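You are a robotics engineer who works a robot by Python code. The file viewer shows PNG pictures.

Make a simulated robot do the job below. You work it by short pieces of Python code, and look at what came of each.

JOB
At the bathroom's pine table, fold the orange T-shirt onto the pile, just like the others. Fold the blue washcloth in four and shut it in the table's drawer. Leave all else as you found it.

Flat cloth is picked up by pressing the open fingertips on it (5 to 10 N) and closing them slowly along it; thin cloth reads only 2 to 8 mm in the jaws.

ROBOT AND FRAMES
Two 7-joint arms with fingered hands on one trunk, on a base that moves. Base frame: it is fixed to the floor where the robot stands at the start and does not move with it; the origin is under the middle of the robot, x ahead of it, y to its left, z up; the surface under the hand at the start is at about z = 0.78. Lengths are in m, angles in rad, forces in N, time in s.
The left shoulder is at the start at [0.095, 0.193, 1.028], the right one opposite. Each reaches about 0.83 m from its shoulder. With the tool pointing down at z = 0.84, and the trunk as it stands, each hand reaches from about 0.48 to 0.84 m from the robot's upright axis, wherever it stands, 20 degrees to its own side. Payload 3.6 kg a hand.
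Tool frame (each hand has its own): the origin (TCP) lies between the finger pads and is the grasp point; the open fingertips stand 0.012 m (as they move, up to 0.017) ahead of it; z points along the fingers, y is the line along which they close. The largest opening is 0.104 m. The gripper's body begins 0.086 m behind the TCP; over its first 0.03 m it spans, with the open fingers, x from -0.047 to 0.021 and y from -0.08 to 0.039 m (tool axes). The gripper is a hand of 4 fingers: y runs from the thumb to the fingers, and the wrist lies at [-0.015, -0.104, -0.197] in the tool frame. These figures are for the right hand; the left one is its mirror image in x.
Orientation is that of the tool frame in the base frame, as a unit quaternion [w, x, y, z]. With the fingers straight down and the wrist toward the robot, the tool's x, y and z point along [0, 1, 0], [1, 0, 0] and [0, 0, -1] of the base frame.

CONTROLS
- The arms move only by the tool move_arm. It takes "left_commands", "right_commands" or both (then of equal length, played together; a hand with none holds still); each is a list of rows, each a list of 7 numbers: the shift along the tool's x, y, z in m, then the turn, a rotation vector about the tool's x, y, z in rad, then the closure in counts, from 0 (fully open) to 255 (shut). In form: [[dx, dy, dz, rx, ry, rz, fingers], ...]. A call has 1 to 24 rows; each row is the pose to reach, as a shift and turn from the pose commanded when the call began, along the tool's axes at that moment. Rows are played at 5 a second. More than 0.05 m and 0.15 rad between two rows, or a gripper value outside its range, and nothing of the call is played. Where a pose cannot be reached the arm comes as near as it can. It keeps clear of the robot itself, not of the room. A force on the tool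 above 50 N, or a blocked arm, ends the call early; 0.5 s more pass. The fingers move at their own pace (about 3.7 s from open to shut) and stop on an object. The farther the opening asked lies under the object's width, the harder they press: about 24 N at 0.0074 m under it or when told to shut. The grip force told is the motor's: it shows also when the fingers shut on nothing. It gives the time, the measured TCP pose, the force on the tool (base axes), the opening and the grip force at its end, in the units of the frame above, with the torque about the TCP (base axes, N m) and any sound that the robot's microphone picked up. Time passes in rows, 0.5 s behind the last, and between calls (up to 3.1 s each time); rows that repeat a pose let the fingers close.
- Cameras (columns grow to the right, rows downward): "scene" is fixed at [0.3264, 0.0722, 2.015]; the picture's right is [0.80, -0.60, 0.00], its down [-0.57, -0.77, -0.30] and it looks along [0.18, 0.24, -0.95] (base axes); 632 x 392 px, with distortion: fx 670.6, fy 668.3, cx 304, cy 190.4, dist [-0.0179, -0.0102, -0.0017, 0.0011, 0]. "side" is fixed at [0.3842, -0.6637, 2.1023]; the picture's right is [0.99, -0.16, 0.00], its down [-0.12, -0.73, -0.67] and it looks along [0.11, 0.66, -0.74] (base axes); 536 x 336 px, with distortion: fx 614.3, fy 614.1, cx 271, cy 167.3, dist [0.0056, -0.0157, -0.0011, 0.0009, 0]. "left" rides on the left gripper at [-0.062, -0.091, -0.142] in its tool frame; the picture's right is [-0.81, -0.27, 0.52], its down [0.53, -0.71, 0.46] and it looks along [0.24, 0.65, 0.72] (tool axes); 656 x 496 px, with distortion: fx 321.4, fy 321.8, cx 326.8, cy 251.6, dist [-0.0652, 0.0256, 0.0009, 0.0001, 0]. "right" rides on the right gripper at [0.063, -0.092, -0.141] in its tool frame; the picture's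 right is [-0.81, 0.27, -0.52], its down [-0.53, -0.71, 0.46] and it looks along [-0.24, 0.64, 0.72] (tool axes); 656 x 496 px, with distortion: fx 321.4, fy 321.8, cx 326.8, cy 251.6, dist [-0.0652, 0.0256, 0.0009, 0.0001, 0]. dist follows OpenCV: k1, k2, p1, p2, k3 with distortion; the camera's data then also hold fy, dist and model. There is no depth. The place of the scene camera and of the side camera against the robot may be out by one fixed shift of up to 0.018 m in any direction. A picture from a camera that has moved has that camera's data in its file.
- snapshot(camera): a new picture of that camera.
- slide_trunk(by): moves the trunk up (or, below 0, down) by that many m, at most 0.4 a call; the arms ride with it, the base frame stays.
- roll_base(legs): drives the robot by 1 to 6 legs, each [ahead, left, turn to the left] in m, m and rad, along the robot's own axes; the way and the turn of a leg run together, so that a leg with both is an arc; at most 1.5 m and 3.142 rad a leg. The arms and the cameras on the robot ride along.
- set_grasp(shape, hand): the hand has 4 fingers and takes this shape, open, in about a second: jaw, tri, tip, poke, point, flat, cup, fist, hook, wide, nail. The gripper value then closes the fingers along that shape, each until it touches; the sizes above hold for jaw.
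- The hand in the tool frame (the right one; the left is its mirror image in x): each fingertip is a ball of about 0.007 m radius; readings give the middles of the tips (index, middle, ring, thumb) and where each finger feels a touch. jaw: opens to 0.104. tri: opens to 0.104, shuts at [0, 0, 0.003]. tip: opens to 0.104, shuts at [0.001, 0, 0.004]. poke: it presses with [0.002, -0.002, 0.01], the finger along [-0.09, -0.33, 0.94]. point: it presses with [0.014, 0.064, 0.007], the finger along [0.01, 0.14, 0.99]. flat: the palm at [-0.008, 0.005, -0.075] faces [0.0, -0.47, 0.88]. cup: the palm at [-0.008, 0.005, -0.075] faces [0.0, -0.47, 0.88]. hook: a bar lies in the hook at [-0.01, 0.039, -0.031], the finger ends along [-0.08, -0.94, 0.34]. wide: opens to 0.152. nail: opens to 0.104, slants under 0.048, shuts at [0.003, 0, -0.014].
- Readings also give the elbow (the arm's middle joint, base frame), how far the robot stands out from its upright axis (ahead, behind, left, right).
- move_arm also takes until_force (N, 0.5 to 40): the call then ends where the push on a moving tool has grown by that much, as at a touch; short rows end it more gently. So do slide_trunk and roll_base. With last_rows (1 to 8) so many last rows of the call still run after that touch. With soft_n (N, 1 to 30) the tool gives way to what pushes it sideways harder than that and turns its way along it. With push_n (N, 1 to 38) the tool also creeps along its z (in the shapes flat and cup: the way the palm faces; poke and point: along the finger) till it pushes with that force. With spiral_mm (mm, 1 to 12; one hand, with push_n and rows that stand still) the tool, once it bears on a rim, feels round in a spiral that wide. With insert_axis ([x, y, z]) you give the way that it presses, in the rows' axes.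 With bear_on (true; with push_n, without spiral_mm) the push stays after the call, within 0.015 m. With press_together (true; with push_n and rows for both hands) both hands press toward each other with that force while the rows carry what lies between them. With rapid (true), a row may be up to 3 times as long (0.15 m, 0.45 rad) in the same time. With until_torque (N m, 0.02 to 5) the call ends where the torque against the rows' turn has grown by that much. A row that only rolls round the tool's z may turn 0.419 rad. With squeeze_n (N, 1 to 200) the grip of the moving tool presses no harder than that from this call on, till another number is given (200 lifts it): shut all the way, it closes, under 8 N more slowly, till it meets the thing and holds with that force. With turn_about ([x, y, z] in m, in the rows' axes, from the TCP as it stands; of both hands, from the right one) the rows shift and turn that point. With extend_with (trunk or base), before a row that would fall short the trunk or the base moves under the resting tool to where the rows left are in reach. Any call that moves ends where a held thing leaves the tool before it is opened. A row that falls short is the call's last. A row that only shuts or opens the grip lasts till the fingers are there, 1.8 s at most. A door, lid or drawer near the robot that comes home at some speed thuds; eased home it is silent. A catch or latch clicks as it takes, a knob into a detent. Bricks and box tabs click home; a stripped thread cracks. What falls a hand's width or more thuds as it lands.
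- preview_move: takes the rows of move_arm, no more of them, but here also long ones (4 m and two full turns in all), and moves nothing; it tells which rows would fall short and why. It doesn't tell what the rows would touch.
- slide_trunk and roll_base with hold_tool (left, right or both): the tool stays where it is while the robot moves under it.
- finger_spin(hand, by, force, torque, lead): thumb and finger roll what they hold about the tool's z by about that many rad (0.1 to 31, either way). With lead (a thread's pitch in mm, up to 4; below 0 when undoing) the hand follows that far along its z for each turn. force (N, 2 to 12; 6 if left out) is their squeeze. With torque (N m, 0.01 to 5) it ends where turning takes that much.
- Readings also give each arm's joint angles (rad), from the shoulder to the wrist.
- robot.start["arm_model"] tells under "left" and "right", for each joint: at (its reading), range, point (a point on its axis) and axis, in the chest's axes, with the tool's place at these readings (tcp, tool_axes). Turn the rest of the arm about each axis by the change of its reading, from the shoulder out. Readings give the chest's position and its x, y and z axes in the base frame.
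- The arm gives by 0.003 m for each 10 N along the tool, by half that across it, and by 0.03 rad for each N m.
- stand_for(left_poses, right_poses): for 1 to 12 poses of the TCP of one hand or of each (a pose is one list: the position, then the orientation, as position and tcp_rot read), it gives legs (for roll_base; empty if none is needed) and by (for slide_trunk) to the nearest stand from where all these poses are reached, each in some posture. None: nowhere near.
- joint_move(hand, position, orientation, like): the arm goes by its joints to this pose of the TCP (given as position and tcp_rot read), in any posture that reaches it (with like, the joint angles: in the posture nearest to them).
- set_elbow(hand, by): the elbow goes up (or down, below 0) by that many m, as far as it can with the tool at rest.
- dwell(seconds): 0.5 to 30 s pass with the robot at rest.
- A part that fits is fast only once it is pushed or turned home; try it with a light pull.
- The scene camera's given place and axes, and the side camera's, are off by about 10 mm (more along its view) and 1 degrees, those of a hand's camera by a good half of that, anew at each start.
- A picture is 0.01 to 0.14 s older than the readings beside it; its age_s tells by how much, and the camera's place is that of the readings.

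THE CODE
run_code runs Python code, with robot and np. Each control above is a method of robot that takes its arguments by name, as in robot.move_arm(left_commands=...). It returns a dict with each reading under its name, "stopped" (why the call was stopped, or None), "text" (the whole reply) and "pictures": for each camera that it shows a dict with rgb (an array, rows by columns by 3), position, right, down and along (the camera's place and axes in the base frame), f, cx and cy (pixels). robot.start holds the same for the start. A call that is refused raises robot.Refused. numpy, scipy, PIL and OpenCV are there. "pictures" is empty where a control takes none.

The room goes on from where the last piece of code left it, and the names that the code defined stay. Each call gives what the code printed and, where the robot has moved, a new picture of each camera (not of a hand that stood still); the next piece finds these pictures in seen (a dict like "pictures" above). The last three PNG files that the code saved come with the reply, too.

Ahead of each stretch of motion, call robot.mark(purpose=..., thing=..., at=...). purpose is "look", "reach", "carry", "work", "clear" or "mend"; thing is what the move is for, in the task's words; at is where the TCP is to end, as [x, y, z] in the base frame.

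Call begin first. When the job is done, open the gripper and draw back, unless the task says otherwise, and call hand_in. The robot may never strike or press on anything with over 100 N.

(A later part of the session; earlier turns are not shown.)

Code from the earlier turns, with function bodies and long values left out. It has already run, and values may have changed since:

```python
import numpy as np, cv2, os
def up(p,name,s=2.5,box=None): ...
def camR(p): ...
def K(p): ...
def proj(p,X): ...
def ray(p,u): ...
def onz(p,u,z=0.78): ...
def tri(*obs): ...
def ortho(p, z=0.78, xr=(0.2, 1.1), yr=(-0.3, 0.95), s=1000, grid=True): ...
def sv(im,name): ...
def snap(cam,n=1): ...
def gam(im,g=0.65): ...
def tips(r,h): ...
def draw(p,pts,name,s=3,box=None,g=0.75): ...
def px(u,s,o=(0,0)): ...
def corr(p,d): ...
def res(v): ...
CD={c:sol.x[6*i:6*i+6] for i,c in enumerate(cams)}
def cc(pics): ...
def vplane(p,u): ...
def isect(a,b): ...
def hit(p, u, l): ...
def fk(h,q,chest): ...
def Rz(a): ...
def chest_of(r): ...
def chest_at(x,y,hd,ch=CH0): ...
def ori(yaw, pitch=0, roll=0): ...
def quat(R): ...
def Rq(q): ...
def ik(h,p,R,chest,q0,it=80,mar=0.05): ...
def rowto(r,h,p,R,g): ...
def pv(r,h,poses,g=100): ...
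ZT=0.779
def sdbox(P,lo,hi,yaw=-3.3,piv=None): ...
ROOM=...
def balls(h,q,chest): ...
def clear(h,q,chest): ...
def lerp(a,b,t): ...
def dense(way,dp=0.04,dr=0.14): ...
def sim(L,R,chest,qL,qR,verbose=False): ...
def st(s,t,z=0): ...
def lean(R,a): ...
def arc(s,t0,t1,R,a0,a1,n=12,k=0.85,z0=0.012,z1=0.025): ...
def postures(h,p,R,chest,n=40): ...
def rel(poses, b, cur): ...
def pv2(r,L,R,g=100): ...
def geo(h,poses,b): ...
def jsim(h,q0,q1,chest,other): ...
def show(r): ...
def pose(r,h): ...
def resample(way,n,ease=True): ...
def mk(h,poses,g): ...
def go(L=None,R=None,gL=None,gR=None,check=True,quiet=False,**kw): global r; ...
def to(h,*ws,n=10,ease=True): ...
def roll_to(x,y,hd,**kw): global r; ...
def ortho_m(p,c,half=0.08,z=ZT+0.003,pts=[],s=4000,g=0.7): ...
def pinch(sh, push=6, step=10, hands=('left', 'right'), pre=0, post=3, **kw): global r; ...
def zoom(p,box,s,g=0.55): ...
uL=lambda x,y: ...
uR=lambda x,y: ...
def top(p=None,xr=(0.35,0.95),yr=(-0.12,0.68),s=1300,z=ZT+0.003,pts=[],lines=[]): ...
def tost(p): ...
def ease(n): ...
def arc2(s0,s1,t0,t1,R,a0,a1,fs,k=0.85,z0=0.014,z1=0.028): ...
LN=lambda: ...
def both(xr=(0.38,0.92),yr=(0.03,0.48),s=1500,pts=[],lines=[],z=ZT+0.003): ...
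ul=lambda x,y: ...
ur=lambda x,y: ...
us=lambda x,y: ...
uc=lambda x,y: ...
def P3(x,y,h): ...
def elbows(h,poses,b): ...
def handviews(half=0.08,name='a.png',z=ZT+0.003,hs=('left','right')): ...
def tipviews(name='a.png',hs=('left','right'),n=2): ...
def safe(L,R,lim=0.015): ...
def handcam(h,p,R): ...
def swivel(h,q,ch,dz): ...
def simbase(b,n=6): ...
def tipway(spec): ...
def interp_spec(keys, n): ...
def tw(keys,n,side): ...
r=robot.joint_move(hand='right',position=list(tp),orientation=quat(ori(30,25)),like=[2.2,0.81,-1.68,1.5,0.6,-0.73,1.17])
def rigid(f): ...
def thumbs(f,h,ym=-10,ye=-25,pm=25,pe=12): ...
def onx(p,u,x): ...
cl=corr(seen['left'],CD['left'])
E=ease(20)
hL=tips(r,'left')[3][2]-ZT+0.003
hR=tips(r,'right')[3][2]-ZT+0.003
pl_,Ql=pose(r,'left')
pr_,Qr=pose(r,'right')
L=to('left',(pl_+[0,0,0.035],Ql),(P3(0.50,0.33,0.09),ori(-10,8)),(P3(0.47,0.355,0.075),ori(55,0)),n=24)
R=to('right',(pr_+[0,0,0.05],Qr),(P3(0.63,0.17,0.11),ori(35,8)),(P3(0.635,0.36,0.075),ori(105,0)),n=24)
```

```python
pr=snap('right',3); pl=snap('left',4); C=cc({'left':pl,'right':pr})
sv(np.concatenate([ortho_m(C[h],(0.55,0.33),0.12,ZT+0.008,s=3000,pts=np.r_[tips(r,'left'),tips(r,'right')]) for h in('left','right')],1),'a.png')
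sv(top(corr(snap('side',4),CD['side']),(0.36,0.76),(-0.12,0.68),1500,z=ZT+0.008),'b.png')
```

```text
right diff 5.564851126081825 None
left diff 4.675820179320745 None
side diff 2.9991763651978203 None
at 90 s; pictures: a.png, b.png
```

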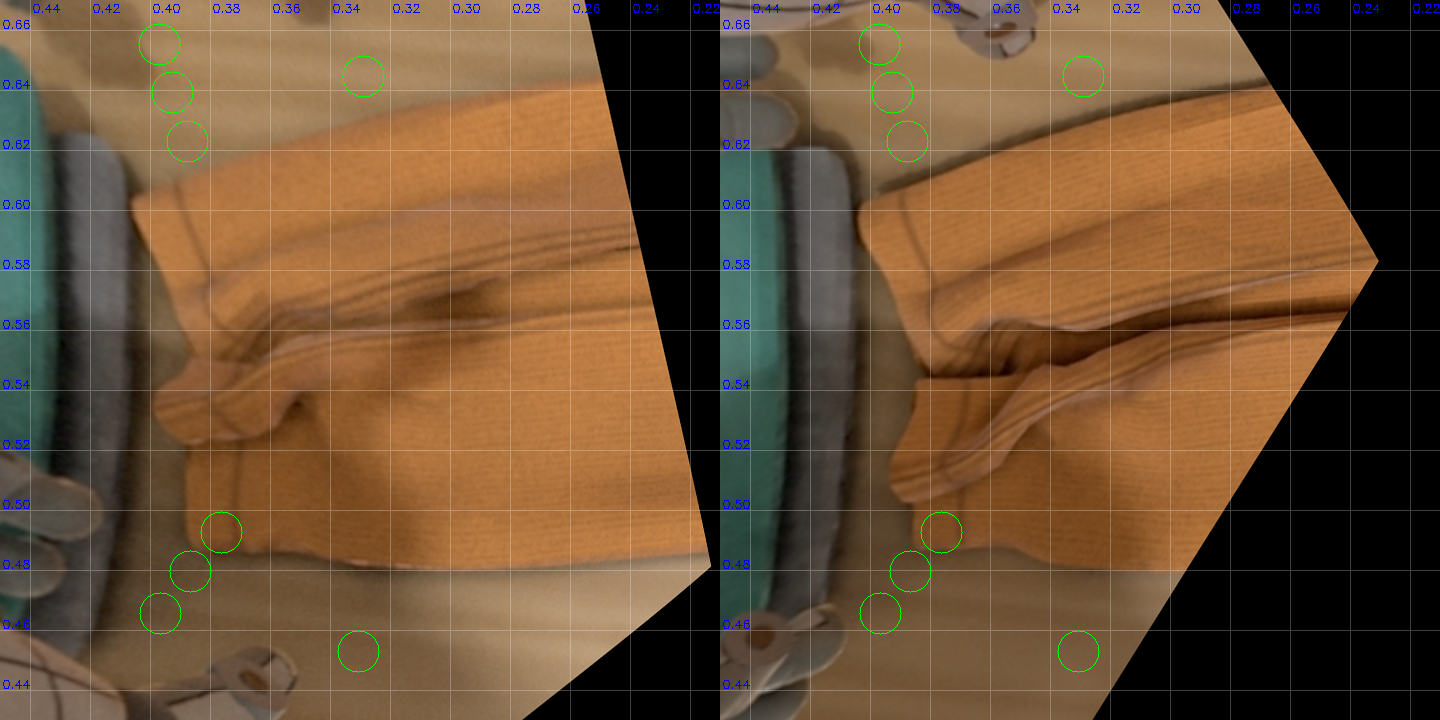

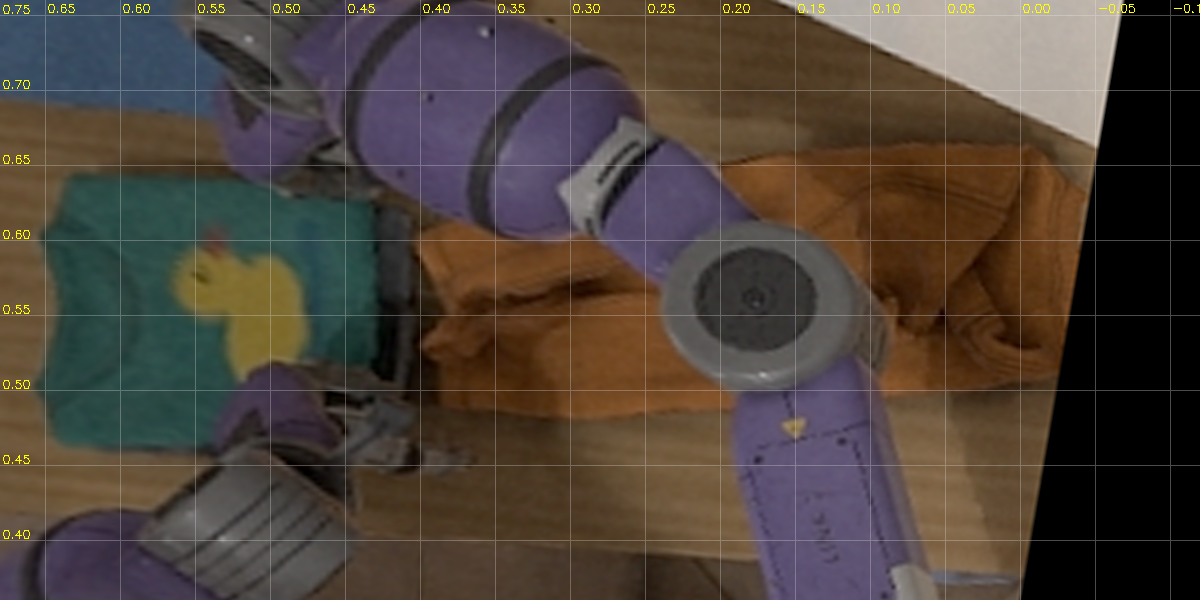

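```python
def carry(yL=50,yR=112):
    KL=[(P3(0.492,0.362,0.016),ori(yL,2)),(P3(0.485,0.365,0.10),ori(yL,12)),(P3(0.48,0.395,0.22),ori(yL+5,25)),(P3(0.482,0.50,0.19),ori(yL+8,25)),(P3(0.485,0.565,0.11),ori(yL+8,22)),(P3(0.487,0.585,0.06),ori(yL+8,18))]
    KR=[(P3(0.598,0.366,0.016),ori(yR,1)),(P3(0.607,0.365,0.10),ori(yR,12)),(P3(0.61,0.39,0.22),ori(yR-4,25)),(P3(0.612,0.495,0.19),ori(yR-8,25)),(P3(0.613,0.56,0.11),ori(yR-8,22)),(P3(0.613,0.58,0.06),ori(yR-8,18))]
    return KL,KR
KL,KR=carry()
for b in[(0.13,0.05,50),(0.12,0.04,48),(0.11,0.05,45),(0.14,0.03,52)]:
    print(b); ch,q=simbase(b,1)
    w,ql,qr=sim(KL,KR,ch,q['left'],q['right'],b==(0.12,0.04,48)); print('  ',w,geo('right',KR[::5],b),geo('left',KL[::5],b))
```

```text
(0.13, 0.05, 50)
 l e0.000 elb[0.22 0.5  0.99] door 0.059 r e0.000 elb[ 0.65 -0.02  0.99] wcab 0.049
   {'errL': 0, 'errR': 0, 'room': (np.float64(-0.011), 'left dhandle', 3), 'arms': np.float64(0.047)} [(0.42, -8), (0.54, 2)] [(0.37, 43), (0.4, 18)]
(0.12, 0.04, 48)
 l e0.000 elb[0.22 0.5  0.99] door 0.065 r e0.000 elb[ 0.64 -0.02  0.99] wcab 0.053
0  l e0.000 elb[0.21 0.5  0.97] q[ 2.   0.2 -1.5  2.   0.7 -1.8  1.7] table 0.065 r e0.000 elb[ 0.64 -0.02  0.97] q[ 1.9  0.9 -1.2  1.7  1.6 -1.  -0.4] table 0.066 arms 0.047
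1  l e0.000 elb[0.22 0.5  1.02] q[ 2.2  0.2 -1.5  2.1  0.7 -1.9  1.7] door 0.063 r e0.000 elb[ 0.64 -0.04  0.99] q[ 1.9  1.  -1.1  1.7  1.8 -1.  -0.5] wcab 0.052 arms 0.087
2  l e0.000 elb[0.2  0.49 1.13] q[ 2.5  0.3 -1.5  2.1  0.9 -2.   1.8] dhandle 0.013 r e0.000 elb[ 0.64 -0.03  1.01] q[ 2.   1.  -1.   1.7  1.9 -1.  -0.4] wcab 0.040 arms 0.095
3  l e0.000 elb[0.14 0.53 1.1 ] q[ 2.4  0.5 -1.6  2.1  0.7 -1.7  1.7] dhandle -0.002 r e0.000 elb[0.63 0.06 1.01] q[ 2.1  0.7 -1.1  1.4  1.7 -0.9 -0.3] heater 0.053 arms 0.076
4  l e0.000 elb[0.12 0.54 1.05] q[ 2.3  0.6 -1.7  1.9  0.6 -1.5  1.6] dhandle 0.026 r e0.000 elb[0.61 0.12 0.98] q[ 2.   0.5 -1.2  1.1  1.7 -0.8 -0.5] wcab 0.099 arms 0.070
5  l e0.000 elb[0.12 0.55 1.03] q[ 2.2  0.6 -1.7  1.8  0.6 -1.4  1.6] door 0.025 r e0.000 elb[0.59 0.15 0.97] q[ 2.   0.3 -1.2  1.   1.7 -0.8 -0.6] table 0.099 arms 0.063
   {'errL': 0, 'errR': 0, 'room': (np.float64(-0.002), 'left dhandle', 3), 'arms': np.float64(0.047)} [(0.44, -6), (0.56, 4)] [(0.37, 40), (0.41, 16)]
(0.11, 0.05, 45)
 l e0.000 elb[0.23 0.51 0.99] door 0.056 r e0.000 elb[ 0.63 -0.02  0.99] wcab 0.056
   {'errL': 0, 'errR': 0, 'room': (np.float64(-0.016), 'left dhandle', 3), 'arms': np.float64(0.047)} [(0.45, -4), (0.57, 6)] [(0.37, 40), (0.4, 14)]
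(0.14, 0.03, 52)
 l e0.000 elb[0.21 0.49 0.99] door 0.073 r e0.000 elb[ 0.66 -0.02  1.  ] wcab 0.044
   {'errL': 0, 'errR': 0, 'room': (np.float64(0.014), 'left dhandle', 3), 'arms': np.float64(0.047)} [(0.42, -8), (0.54, 2)] [(0.37, 42), (0.41, 17)]
at 90 s; pictures: none, as the robot has not moved
```

```python
def carry(yL=52,yR=112):
    KL=[(P3(0.492,0.362,0.016),ori(yL,2)),(P3(0.485,0.372,0.09),ori(yL,16)),(P3(0.481,0.42,0.17),ori(yL+5,33)),(P3(0.482,0.47,0.195),ori(yL+8,35)),(P3(0.483,0.51,0.185),ori(yL+8,35)),(P3(0.485,0.56,0.135),ori(yL+8,28)),(P3(0.487,0.59,0.06),ori(yL+8,18))]
    KR=[(P3(0.598,0.366,0.016),ori(yR,1)),(P3(0.607,0.372,0.09),ori(yR,16)),(P3(0.61,0.416,0.17),ori(yR-4,33)),(P3(0.612,0.466,0.195),ori(yR-8,35)),(P3(0.613,0.506,0.185),ori(yR-8,35)),(P3(0.613,0.556,0.135),ori(yR-8,28)),(P3(0.613,0.586,0.06),ori(yR-8,18))]
    return KL,KR
KL,KR=carry(); b=(0.145,0.015,54)
ch,q=simbase(b,3); w,ql,qr=sim(KL,KR,ch,q['left'],q['right']); print(w,geo('right',KR[::3],b),geo('left',KL[::3],b))
assert w['room'][0]>0.025
robot.mark(purpose='reach',thing='orange T-shirt, hem corners',at=list(KR[0][0]))
roll_to(*b,hold_tool='both')
L=to('left',(P3(0.494,0.358,0.045),ori(52,2.5)),n=4); R=to('right',(P3(0.603,0.360,0.045),ori(112,1.2)),n=4)
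safe(L,R,0.02); go(L,R,150,150)
handviews(0.07,z=ZT+0.008)
```

```text
l e0.000 elb[0.23 0.51 1.  ] door 0.050 r e0.000 elb[ 0.58 -0.    0.99] wcab 0.063
 l e0.000 elb[0.21 0.5  1.  ] door 0.066 r e0.000 elb[ 0.63 -0.02  0.99] wcab 0.055
 l e0.000 elb[0.19 0.48 1.  ] door 0.086 r e0.000 elb[ 0.67 -0.02  1.  ] wcab 0.041
{'errL': 0, 'errR': 0, 'room': (np.float64(0.036), 'left dhandle', 3), 'arms': np.float64(0.043)} [(0.42, -9), (0.44, -10), (0.55, 1)] [(0.38, 42), (0.34, 36), (0.43, 18)]
left [0.4701 0.3552 0.8482] yaw 55.3 z [ 0.   -0.01 -1.  ] F [0.0, 0.3, 0.1] gap 0.0464 grip 0.2 elb [0.192, 0.476, 0.994] q [2.08, 0.22, -1.4, 2.04, 0.87, -1.87, 1.67] clear 0.093 door
right [0.6355 0.3602 0.8492] yaw 105.1 z [ 0.  0. -1.] F [-0.1, 0.5, -0.3] gap 0.0468 grip 0.0 elb [0.664, -0.021, 0.994] q [1.96, 1.0, -1.18, 1.73, 1.6, -1.13, -0.22] clear 0.046 wcab
t 94.3 stopped None base [0.1404, 0.0131, 0.937] chest [0.1871, 0.076, 1.0415]
{'stops so far': 1}
{'errL': 0, 'errR': 0, 'room': (0.049, 'right wcab', 0), 'arms': np.float64(0.047)}
left [0.4944 0.3579 0.8238] yaw 52.2 z [ 0.03  0.03 -1.  ] F [-0.1, 0.4, 0.1] gap 0.0419 grip 0.1 elb [0.199, 0.472, 0.998] q [2.1, 0.2, -1.52, 1.98, 0.8, -1.74, 1.66] clear 0.093 table
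right [0.6028 0.36   0.8237] yaw 111.9 z [-0.01  0.02 -1.  ] F [0.2, 0.0, -0.1] gap 0.0422 grip 0.0 elb [0.662, -0.022, 0.981] q [1.89, 1.0, -1.19, 1.79, 1.62, -1.08, -0.3] clear 0.063 wcab
t 95.5 stopped None base [0.1405, 0.013, 0.937] chest [0.1873, 0.0759, 1.0422]
{"left joints allow a turn about the tool's z of": [4.189, -1.571], "right joints allow a turn about the tool's z of": [3.142, -2.618], 'stops so far': 1}
wall 5 s
at 95 s; pictures: scene, right, left, side, a.png
```

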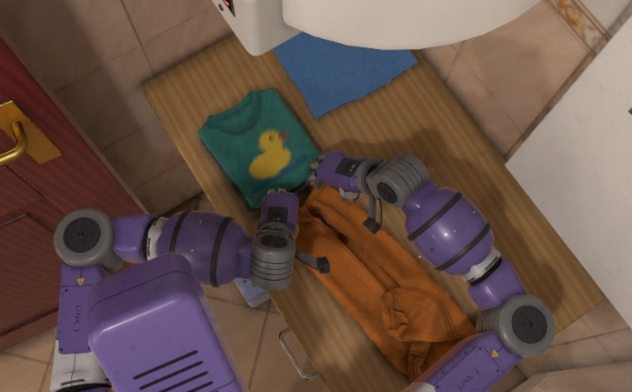

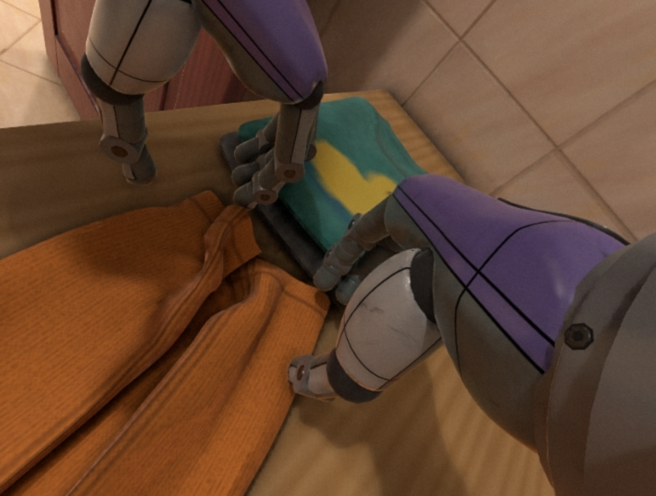

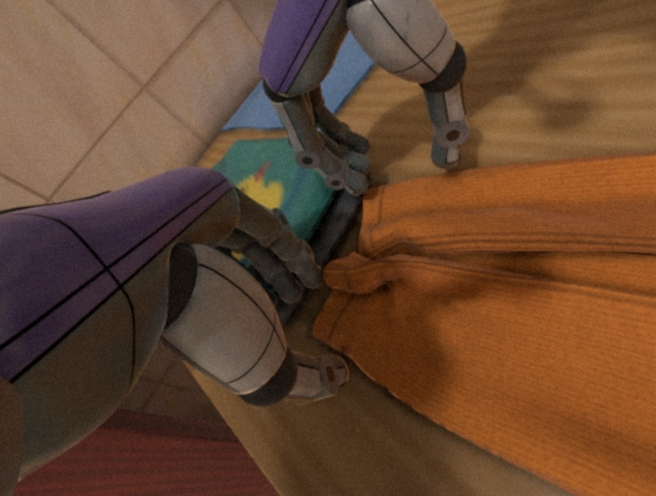

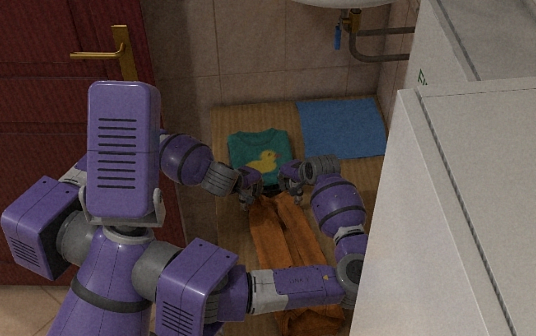

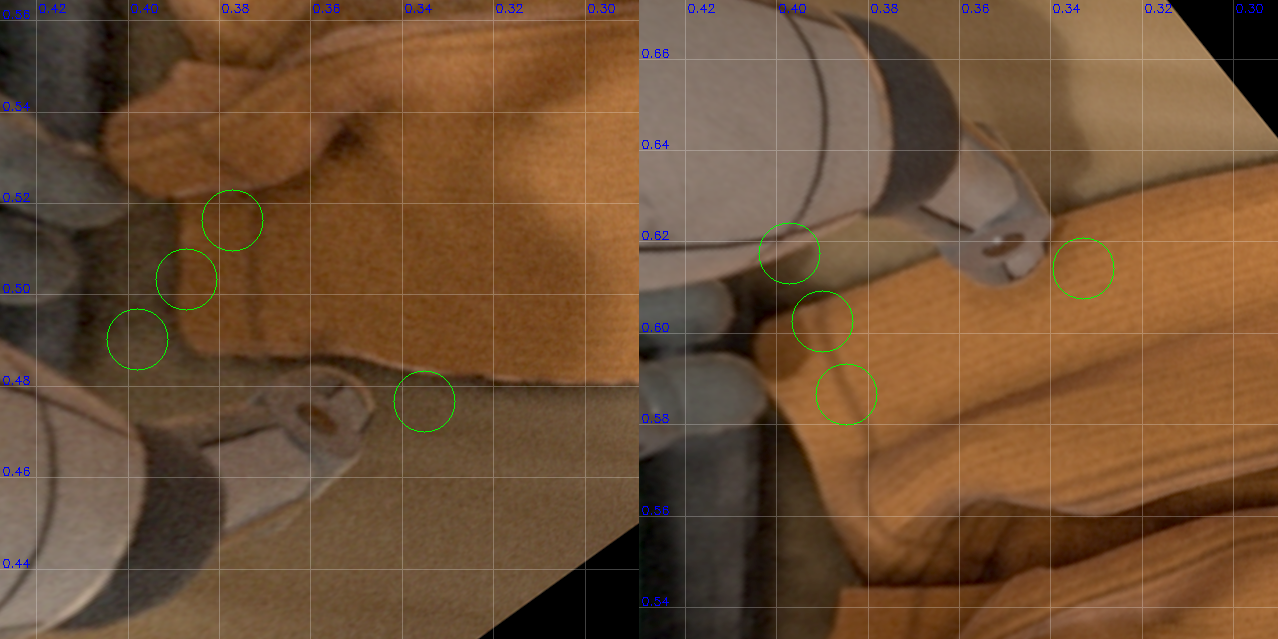

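```python
L=to('left',(P3(0.500,0.355,0.021),ori(52,1.5)),n=4); R=to('right',(P3(0.604,0.354,0.021),ori(112,1.2)),n=4)
go(L,R,150,150,quiet=True); print(r['left_force'],r['right_force'],r['left_ft_torque'],r['right_ft_torque'])
go([pose(r,'left')]*4,[pose(r,'right')]*4,push_n=6,check=False,quiet=True)
print(r['left_position'],r['right_position'],r['left_force'],r['right_force'],r['left_ft_torque'],r['right_ft_torque'])
robot.mark(purpose='work',thing='orange T-shirt: pinch the hem corners',at=list(P3(0.604,0.354,0.016)))
pinch({'left':0,'right':0},step=11,post=2,squeeze_n=16)
tipviews()
```

```text
[-0.1, 0.2, 0.8] [0.2, 0.1, 0.5] [-0.06, 0.02, -0.02] [-0.02, 0.02, 0.01]
[0.4998, 0.3553, 0.7941] [0.6048, 0.3544, 0.7952] [-0.2, 0.2, 3.7] [-0.2, 0.8, 5.1] [0.0, -0.09, -0.03] [-0.18, -0.07, -0.01]
left [0.5003 0.3562 0.793 ] yaw 51.8 z [ 0.02  0.03 -1.  ] F [-0.3, 1.4, 6.2] gap 0.0124 grip 15.9 elb [0.201, 0.4671, 0.98] q [2.04, 0.18, -1.56, 1.93, 0.74, -1.69, 1.66] clear 0.063 table
right [0.6043 0.3545 0.7938] yaw 111.9 z [-0.01  0.02 -1.  ] F [0.3, -0.4, 6.6] gap 0.0104 grip 16.0 elb [0.66, -0.03, 0.97] q [1.82, 1.02, -1.2, 1.79, 1.59, -1.01, -0.33] clear 0.065 table
t 102.7 stopped None base [0.1405, 0.013, 0.937] chest [0.1867, 0.0754, 1.0423]
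{'left_mean force': [0.19, 1.14, 5.98], 'right_mean force': [-0.11, 0.52, 6.0], "left joints allow a turn about the tool's z of": [4.014, -1.047], "right joints allow a turn about the tool's z of": [3.316, -2.618], 'stops so far': 1}
wall 61
[[-0.0056, 0.0123, 0.0038], [0.0106, 0.0127, 0.003], [0.0259, 0.0093, 0.0003], [-0.0023, -0.0051, 0.0015]]
[[0.0053, 0.0123, 0.0035], [-0.0107, 0.0121, 0.0028], [-0.0268, 0.0082, -0.0003], [0.0016, -0.0064, 0.0007]]
left diff 4.1400994541699445 None
right diff 4.762419477773407 None
at 103 s; pictures: scene, right, left, side, a.png
```

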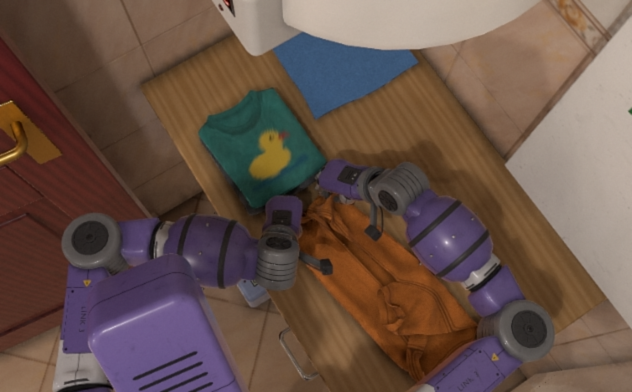

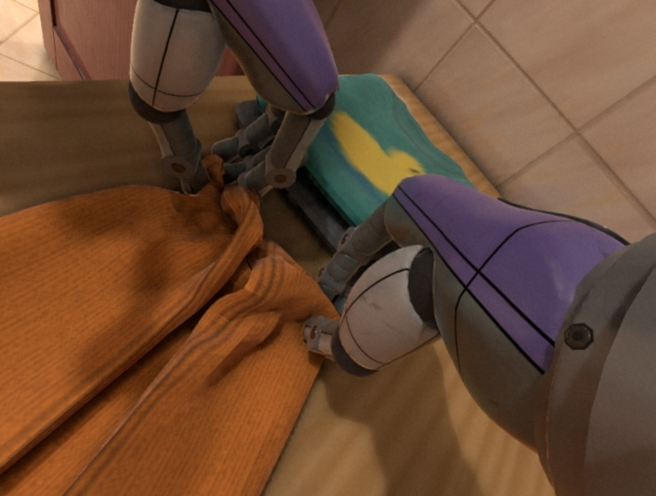

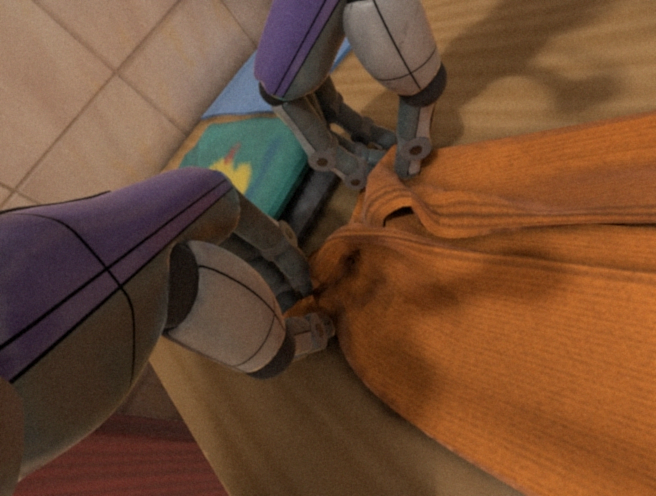

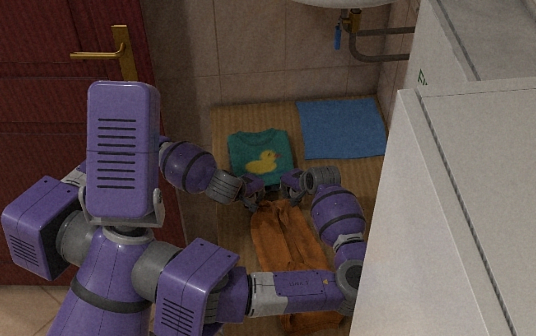

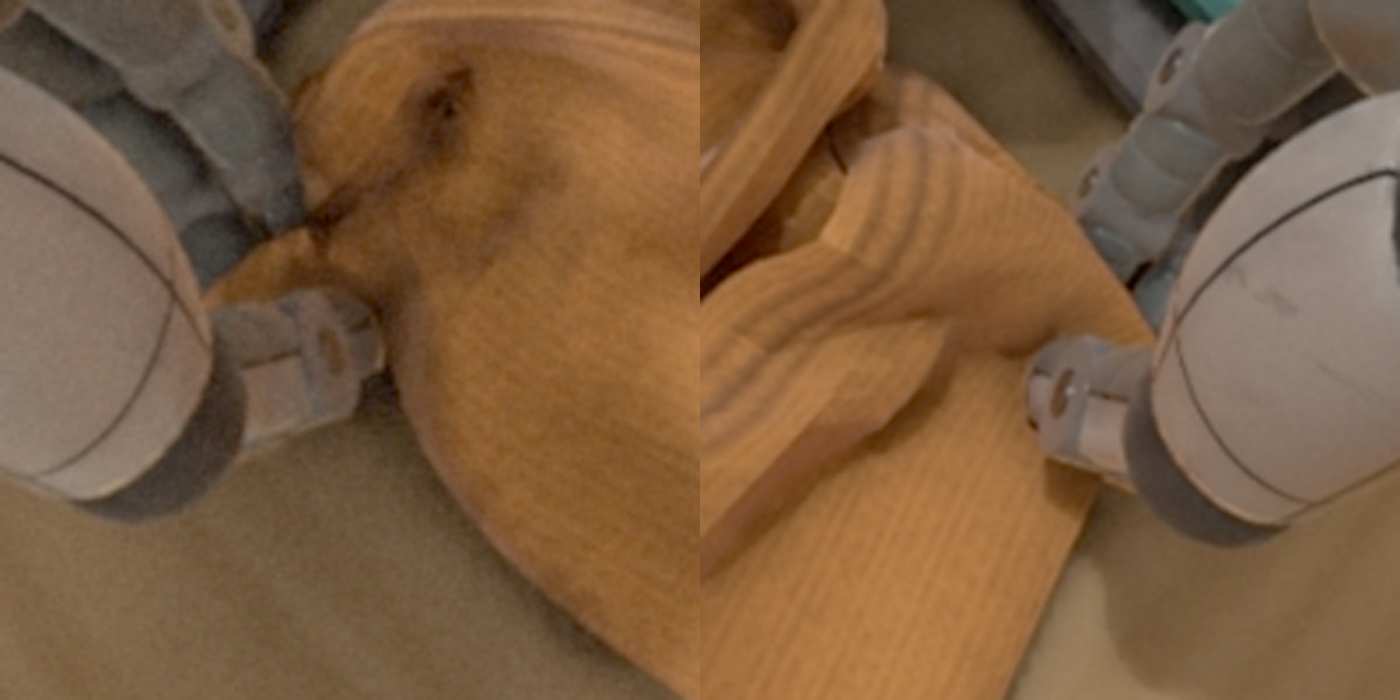

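```python
KL=[(P3(0.496,0.358,0.04),ori(52,6)),(P3(0.49,0.372,0.10),ori(54,16)),(P3(0.488,0.415,0.17),ori(58,31)),(P3(0.488,0.465,0.20),ori(62,33))]
KR=[(P3(0.606,0.356,0.04),ori(112,6)),(P3(0.608,0.37,0.10),ori(110,16)),(P3(0.608,0.413,0.17),ori(107,31)),(P3(0.608,0.463,0.20),ori(104,33))]
L=to('left',*KL,n=14); R=to('right',*KR,n=14)
safe(L,R,0.02)
robot.mark(purpose='carry',thing='orange T-shirt: hem half onto the pile',at=list(P3(0.608,0.585,0.06)))
go(L,R)
```

```text
{'errL': 0, 'errR': 0, 'room': (0.041, 'left dhandle', 13), 'arms': np.float64(0.047)}
left [0.488  0.4641 0.9756] yaw 62.1 z [ 0.25  0.48 -0.84] F [0.3, 0.4, 0.0] gap 0.0062 grip 15.7 elb [0.161, 0.483, 1.104] q [2.46, 0.32, -1.62, 2.06, 0.61, -1.82, 1.76] clear 0.034 dhandle
right [0.608  0.4633 0.9751] yaw 103.7 z [-0.13  0.53 -0.84] F [-0.5, 1.2, -0.4] gap 0.006 grip 16.1 elb [0.662, 0.004, 0.988] q [1.93, 0.92, -1.02, 1.7, 1.68, -0.72, -0.24] clear 0.045 wcab
t 106.0 stopped None base [0.1405, 0.013, 0.937] chest [0.1875, 0.0759, 1.0416]
{"left joints allow a turn about the tool's z of": [4.363, -1.222], "right joints allow a turn about the tool's z of": [3.142, -2.443], 'stops so far': 1}
wall 50 s
at 106 s; pictures: scene, right, left, side
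```

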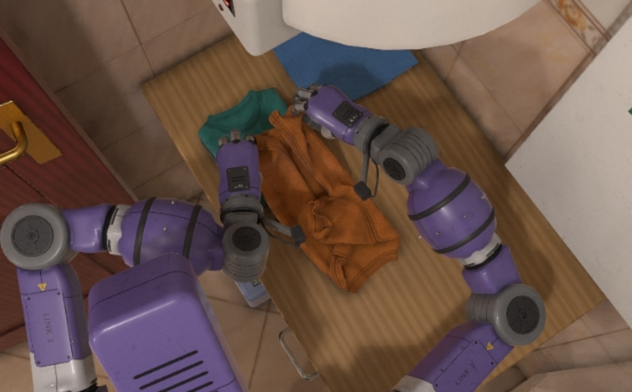

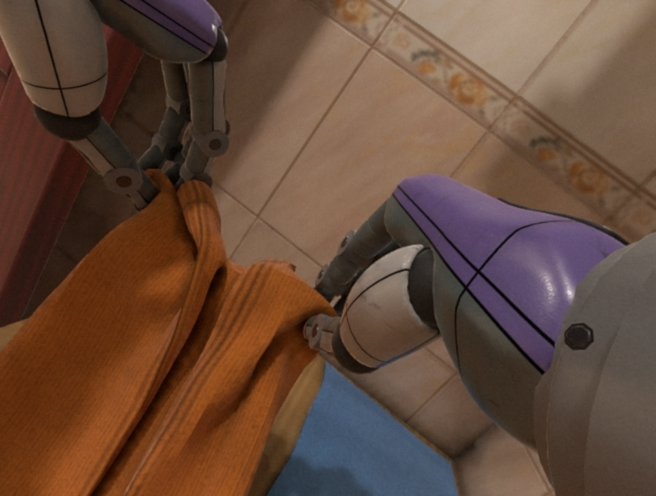

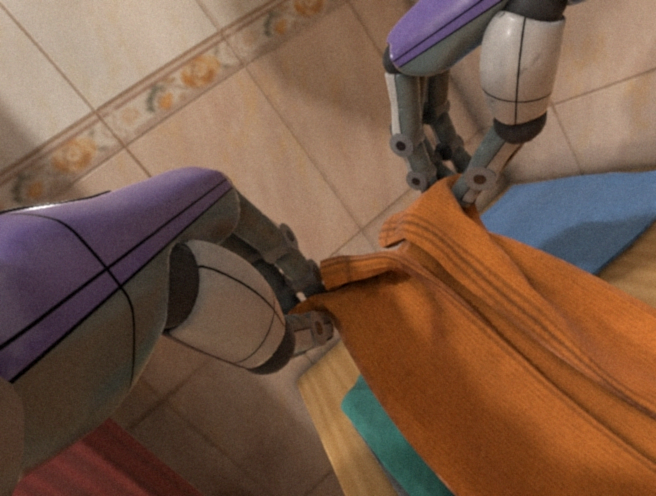

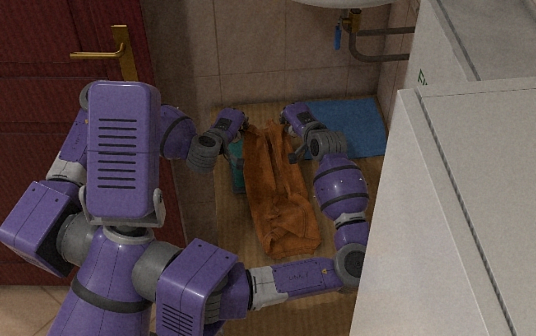

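```python
def both2(xr=(0.40,0.70),yr=(0.08,0.70),s=1800,z=ZT+0.008,pts=[],lines=[]):
    a=top(corr(snap('scene'),CD['scene']),xr,yr,s,z,pts,lines); b=top(corr(snap('side'),CD['side']),xr,yr,s,z,pts,lines)
    return np.concatenate([a,gam(b,0.8)],0)
sv(both2(),'a.png')
```

```text
at 107 s; pictures: a.png
```

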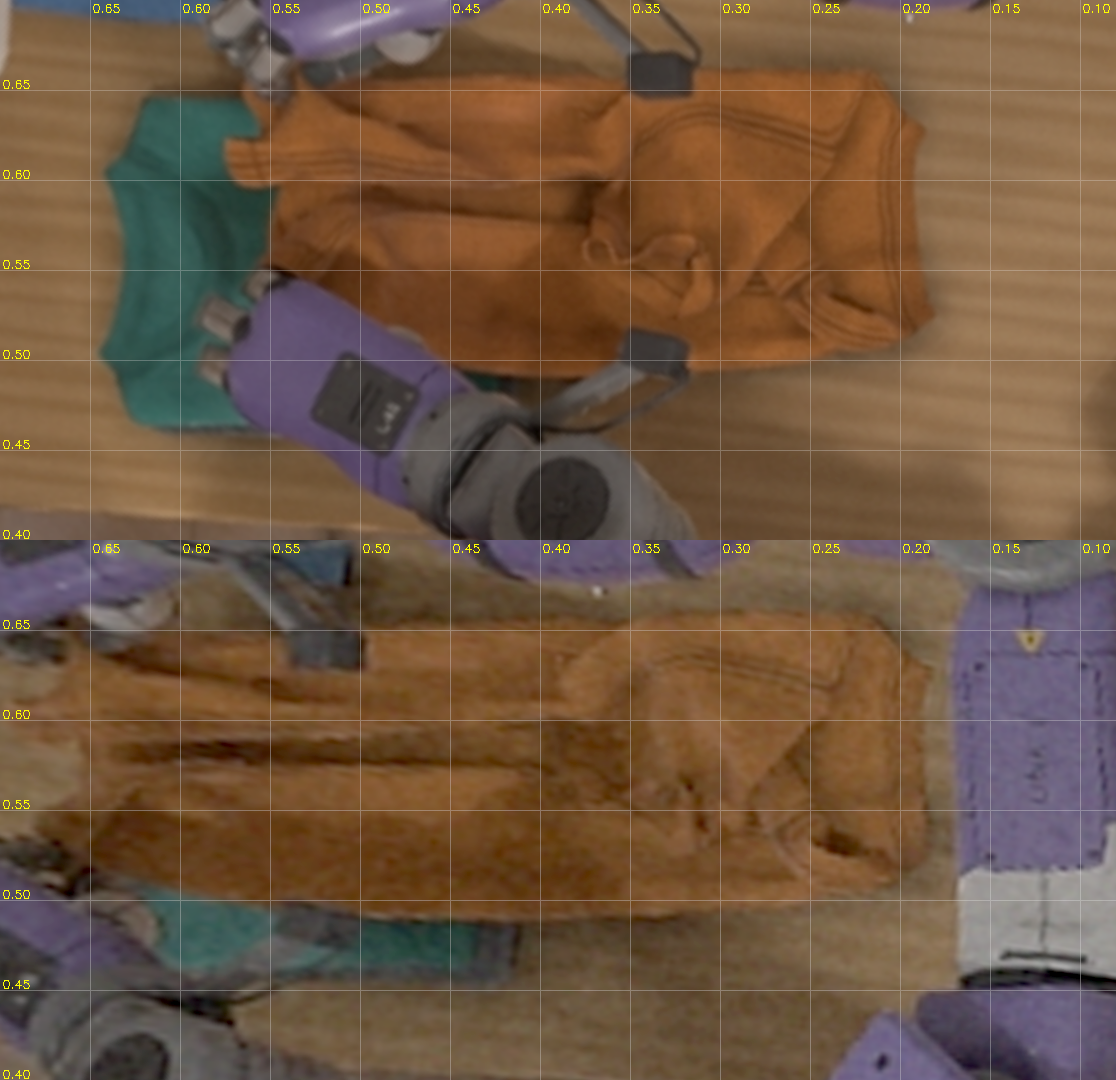

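```python
arcp=[(-0.018,0.495,0.178,31),(-0.02,0.54,0.14,26),(-0.01,0.568,0.09,16),(0.0,0.577,0.06,8)]
KL=[(P3(0.487+dx,y+0.001,h),ori(62,p)) for dx,y,h,p in arcp]; KR=[(P3(0.609+dx,y,h),ori(102,p)) for dx,y,h,p in arcp]
L=to('left',*KL,n=12); R=to('right',*KR,n=12)
safe(L,R,0.018); go(L,R)
sv(both2(),'a.png')
```

```text
{'errL': 0, 'errR': 0, 'room': (0.03, 'left dhandle', 2), 'arms': np.float64(0.03)}
left [0.4875 0.5783 0.8396] yaw 61.8 z [ 0.07  0.13 -0.99] F [-0.4, 0.3, 0.5] gap 0.0062 grip 16.0 elb [0.125, 0.504, 1.041] q [2.25, 0.45, -1.67, 1.62, 0.82, -1.32, 1.44] clear 0.044 dhandle
right [0.6086 0.5762 0.8392] yaw 102.5 z [-0.02  0.14 -0.99] F [-0.3, -0.1, 1.2] gap 0.0062 grip 16.0 elb [0.595, 0.169, 0.99] q [2.04, 0.35, -1.22, 0.93, 1.53, -0.96, -0.38] clear 0.108 table
t 109.8 stopped None base [0.1405, 0.013, 0.937] chest [0.1872, 0.0757, 1.0421]
{"left joints allow a turn about the tool's z of": [2.094, -1.571], "right joints allow a turn about the tool's z of": [1.396, -0.349], 'stops so far': 1}
wall 67 s
at 110 s; pictures: scene, right, left, side, a.png
```

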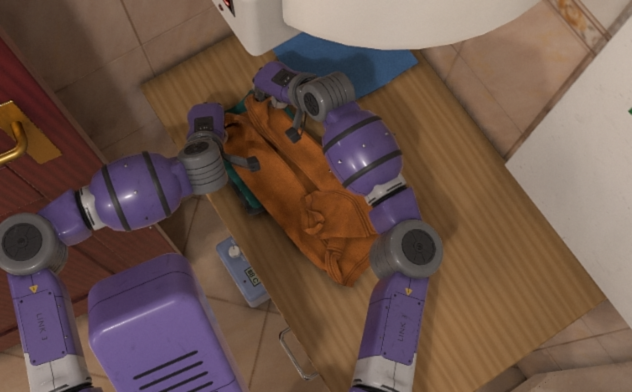

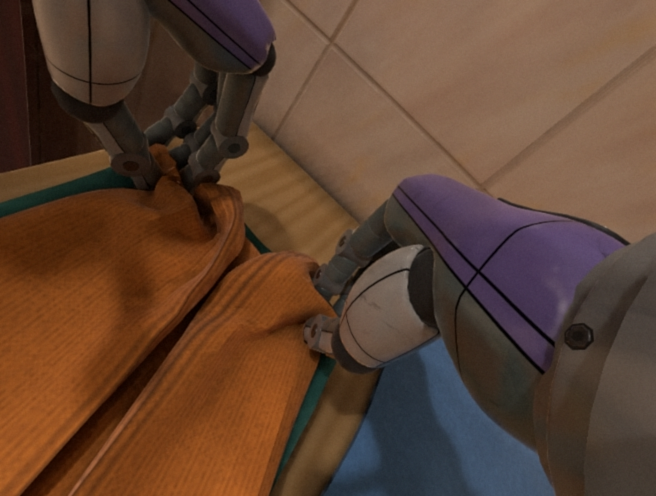

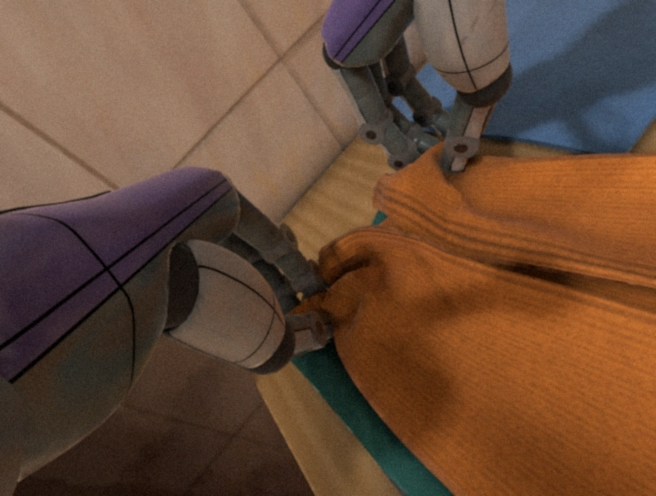

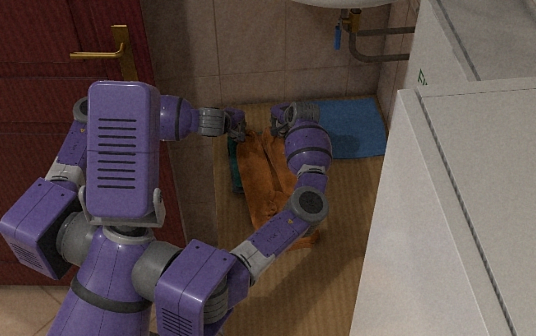

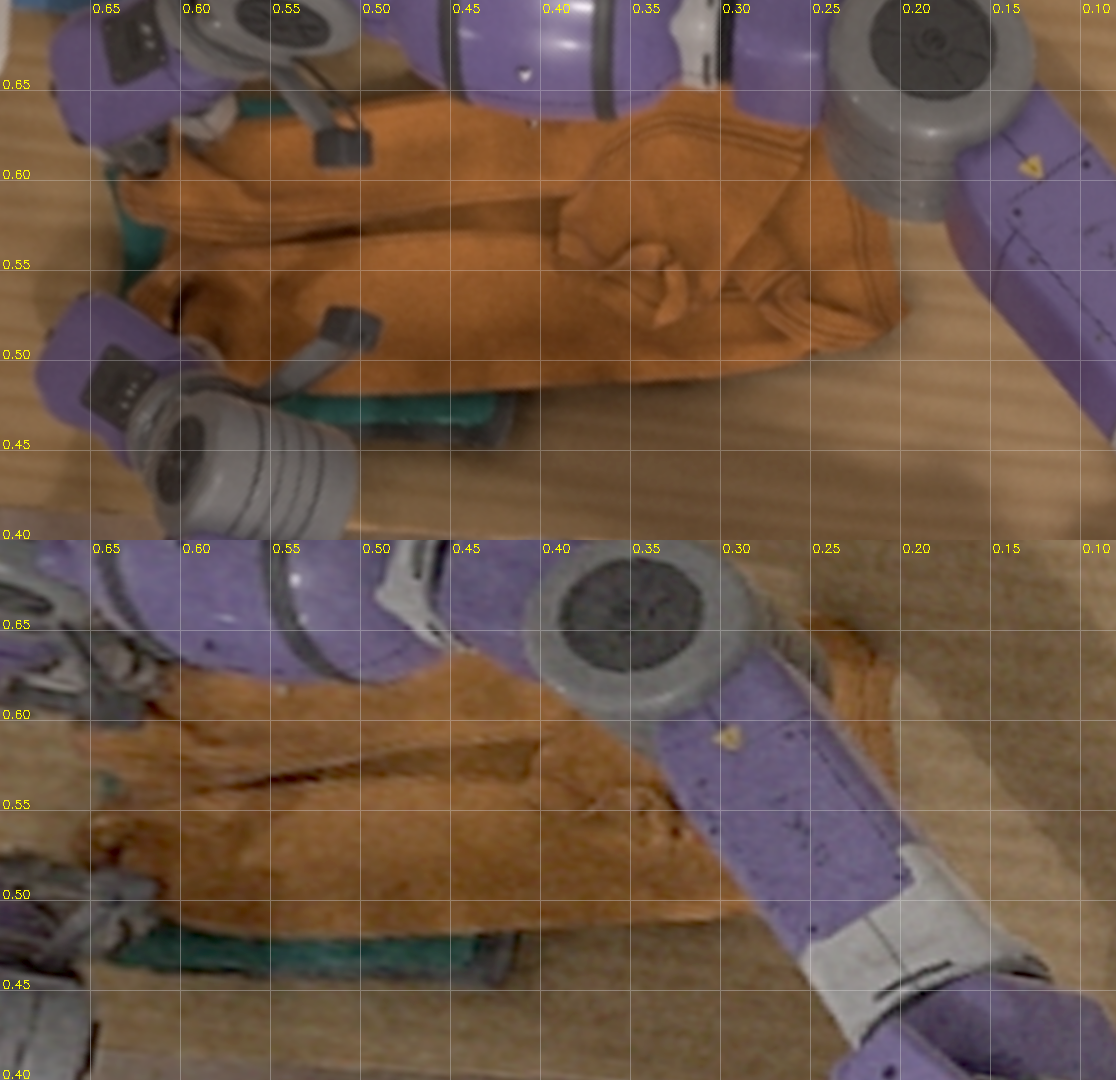

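```python
pl_,Ql=pose(r,'left'); pr_,Qr=pose(r,'right')
Ql2=ori(62,1.5); Qr2=ori(102,1.5)
relL=[(pl_+[0,0,-0.003]+Ql2[:,1]*0.010*t,lerp((pl_,Ql),(pl_,Ql2),min(1,2.5*t))[1]) for t in np.linspace(0,1,9)[1:]]
relR=[(pr_+[0,0,-0.003]+Qr2[:,1]*0.018*t,lerp((pr_,Qr),(pr_,Qr2),min(1,2.5*t))[1]) for t in np.linspace(0,1,9)[1:]]
grel=[235,222,210,198,186,174,162,150]
for yl,yr in[(45,135),(55,125)]:
    WL=[(relL[-1][0]+[0,0,0.04],ori(60,8)),(P3(0.50,0.40,0.11),ori(55,10)),(P3(0.51,0.24,0.07),ori(yl,3)),(P3(0.515,0.225,0.02),ori(yl,2))]
    WR=[(relR[-1][0]+[0,0,0.04],ori(102,8)),(P3(0.625,0.41,0.11),ori(112,10)),(P3(0.638,0.25,0.07),ori(yr,3)),(P3(0.638,0.235,0.02),ori(yr,2))]
    L=resample([relL[-1]]+WL,16); R=resample([relR[-1]]+WR,16)
    w,ql,qr=sim(relL+L,relR+R,chest_of(r),r['left_joint angles'],r['right_joint angles']); print(w,ql.round(2),qr.round(2),fk('right',qr,chest_of(r))[2][3],clear('right',qr,chest_of(r))[:2])
    print(pv2(r,relL+L,relR+R,150))
```

```text
{'errL': 0, 'errR': 0, 'room': (np.float64(0.008), 'right wcab', 20), 'arms': np.float64(0.012)} [ 2.21 -0.14 -1.69  1.94  0.89 -1.7   1.92] [ 1.7   1.28 -1.08  1.78  2.01 -1.23 -1.05] [ 0.6501 -0.1121  0.9871] (np.float64(0.037323792159634925), 'wcab')
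every row is in reach
{'errL': 0, 'errR': 0, 'room': (np.float64(0.017), 'right wcab', 20), 'arms': np.float64(0.012)} [ 2.19 -0.2  -1.69  1.87  0.93 -1.81  2.06] [ 1.69  1.34 -1.1   1.86  1.96 -1.1  -0.87] [ 0.6457 -0.1288  0.9947] (np.float64(0.04250406808836532), 'tall')
every row is in reach
at 110 s; pictures: scene, side
```

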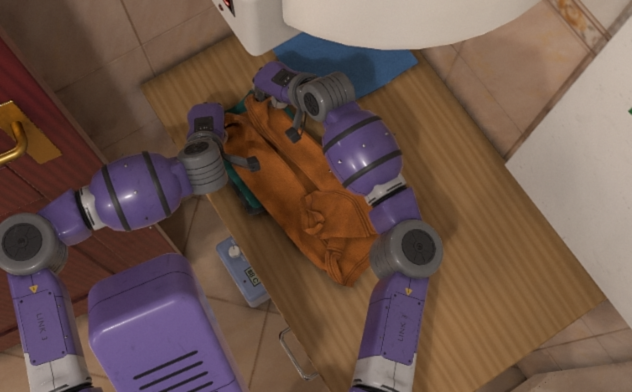

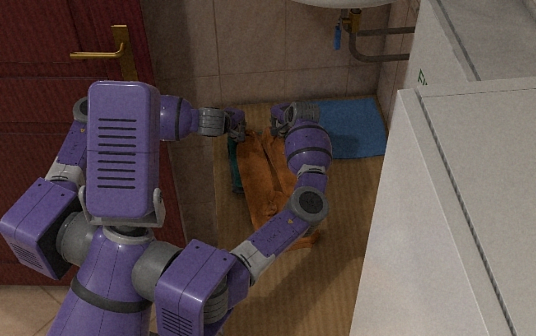

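```python
WL=[(relL[-1][0]+[0,0,0.035],ori(60,8)),(P3(0.495,0.42,0.095),ori(56,10))]
WR=[(relR[-1][0]+[0,0,0.035],ori(103,8)),(P3(0.63,0.42,0.095),ori(110,10))]
L=relL+resample([relL[-1]]+WL,8); R=relR+resample([relR[-1]]+WR,8); g=grel+[150]*8
safe(L,R,0.018)
robot.mark(purpose='clear',thing='orange T-shirt: let go of the hem',at=list(R[-1][0]))
go(L,R,g,g)
sv(np.concatenate([zoom(snap('right',2),(60,130,400,470),2.2,0.7),zoom(snap('left',3),(260,130,600,470),2.2,0.7)],1),'a.png')
```

```text
{'errL': 0, 'errR': 0, 'room': (0.024, 'left dhandle', 9), 'arms': np.float64(0.012)}
left [0.4954 0.4206 0.8745] yaw 56.3 z [ 0.09  0.14 -0.99] F [0.0, 0.4, 0.0] gap 0.043 grip 0.0 elb [0.173, 0.484, 1.07] q [2.34, 0.29, -1.64, 1.96, 0.87, -1.62, 1.72] clear 0.046 dhandle
right [0.6298 0.4198 0.8736] yaw 109.7 z [-0.06  0.16 -0.99] F [-0.1, 0.7, 0.2] gap 0.0418 grip 0.1 elb [0.66, 0.015, 0.991] q [1.96, 0.89, -1.16, 1.56, 1.72, -1.03, -0.4] clear 0.041 wcab
t 113.7 stopped None base [0.1405, 0.0131, 0.937] chest [0.1873, 0.0759, 1.0431]
{"left joints allow a turn about the tool's z of": [4.014, -1.745], "right joints allow a turn about the tool's z of": [3.665, -1.396], 'stops so far': 1}
wall 39 s
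right diff 3.4845665732362967 None
left diff 9.041639006359821 None
at 114 s; pictures: scene, right, left, side, a.png
```

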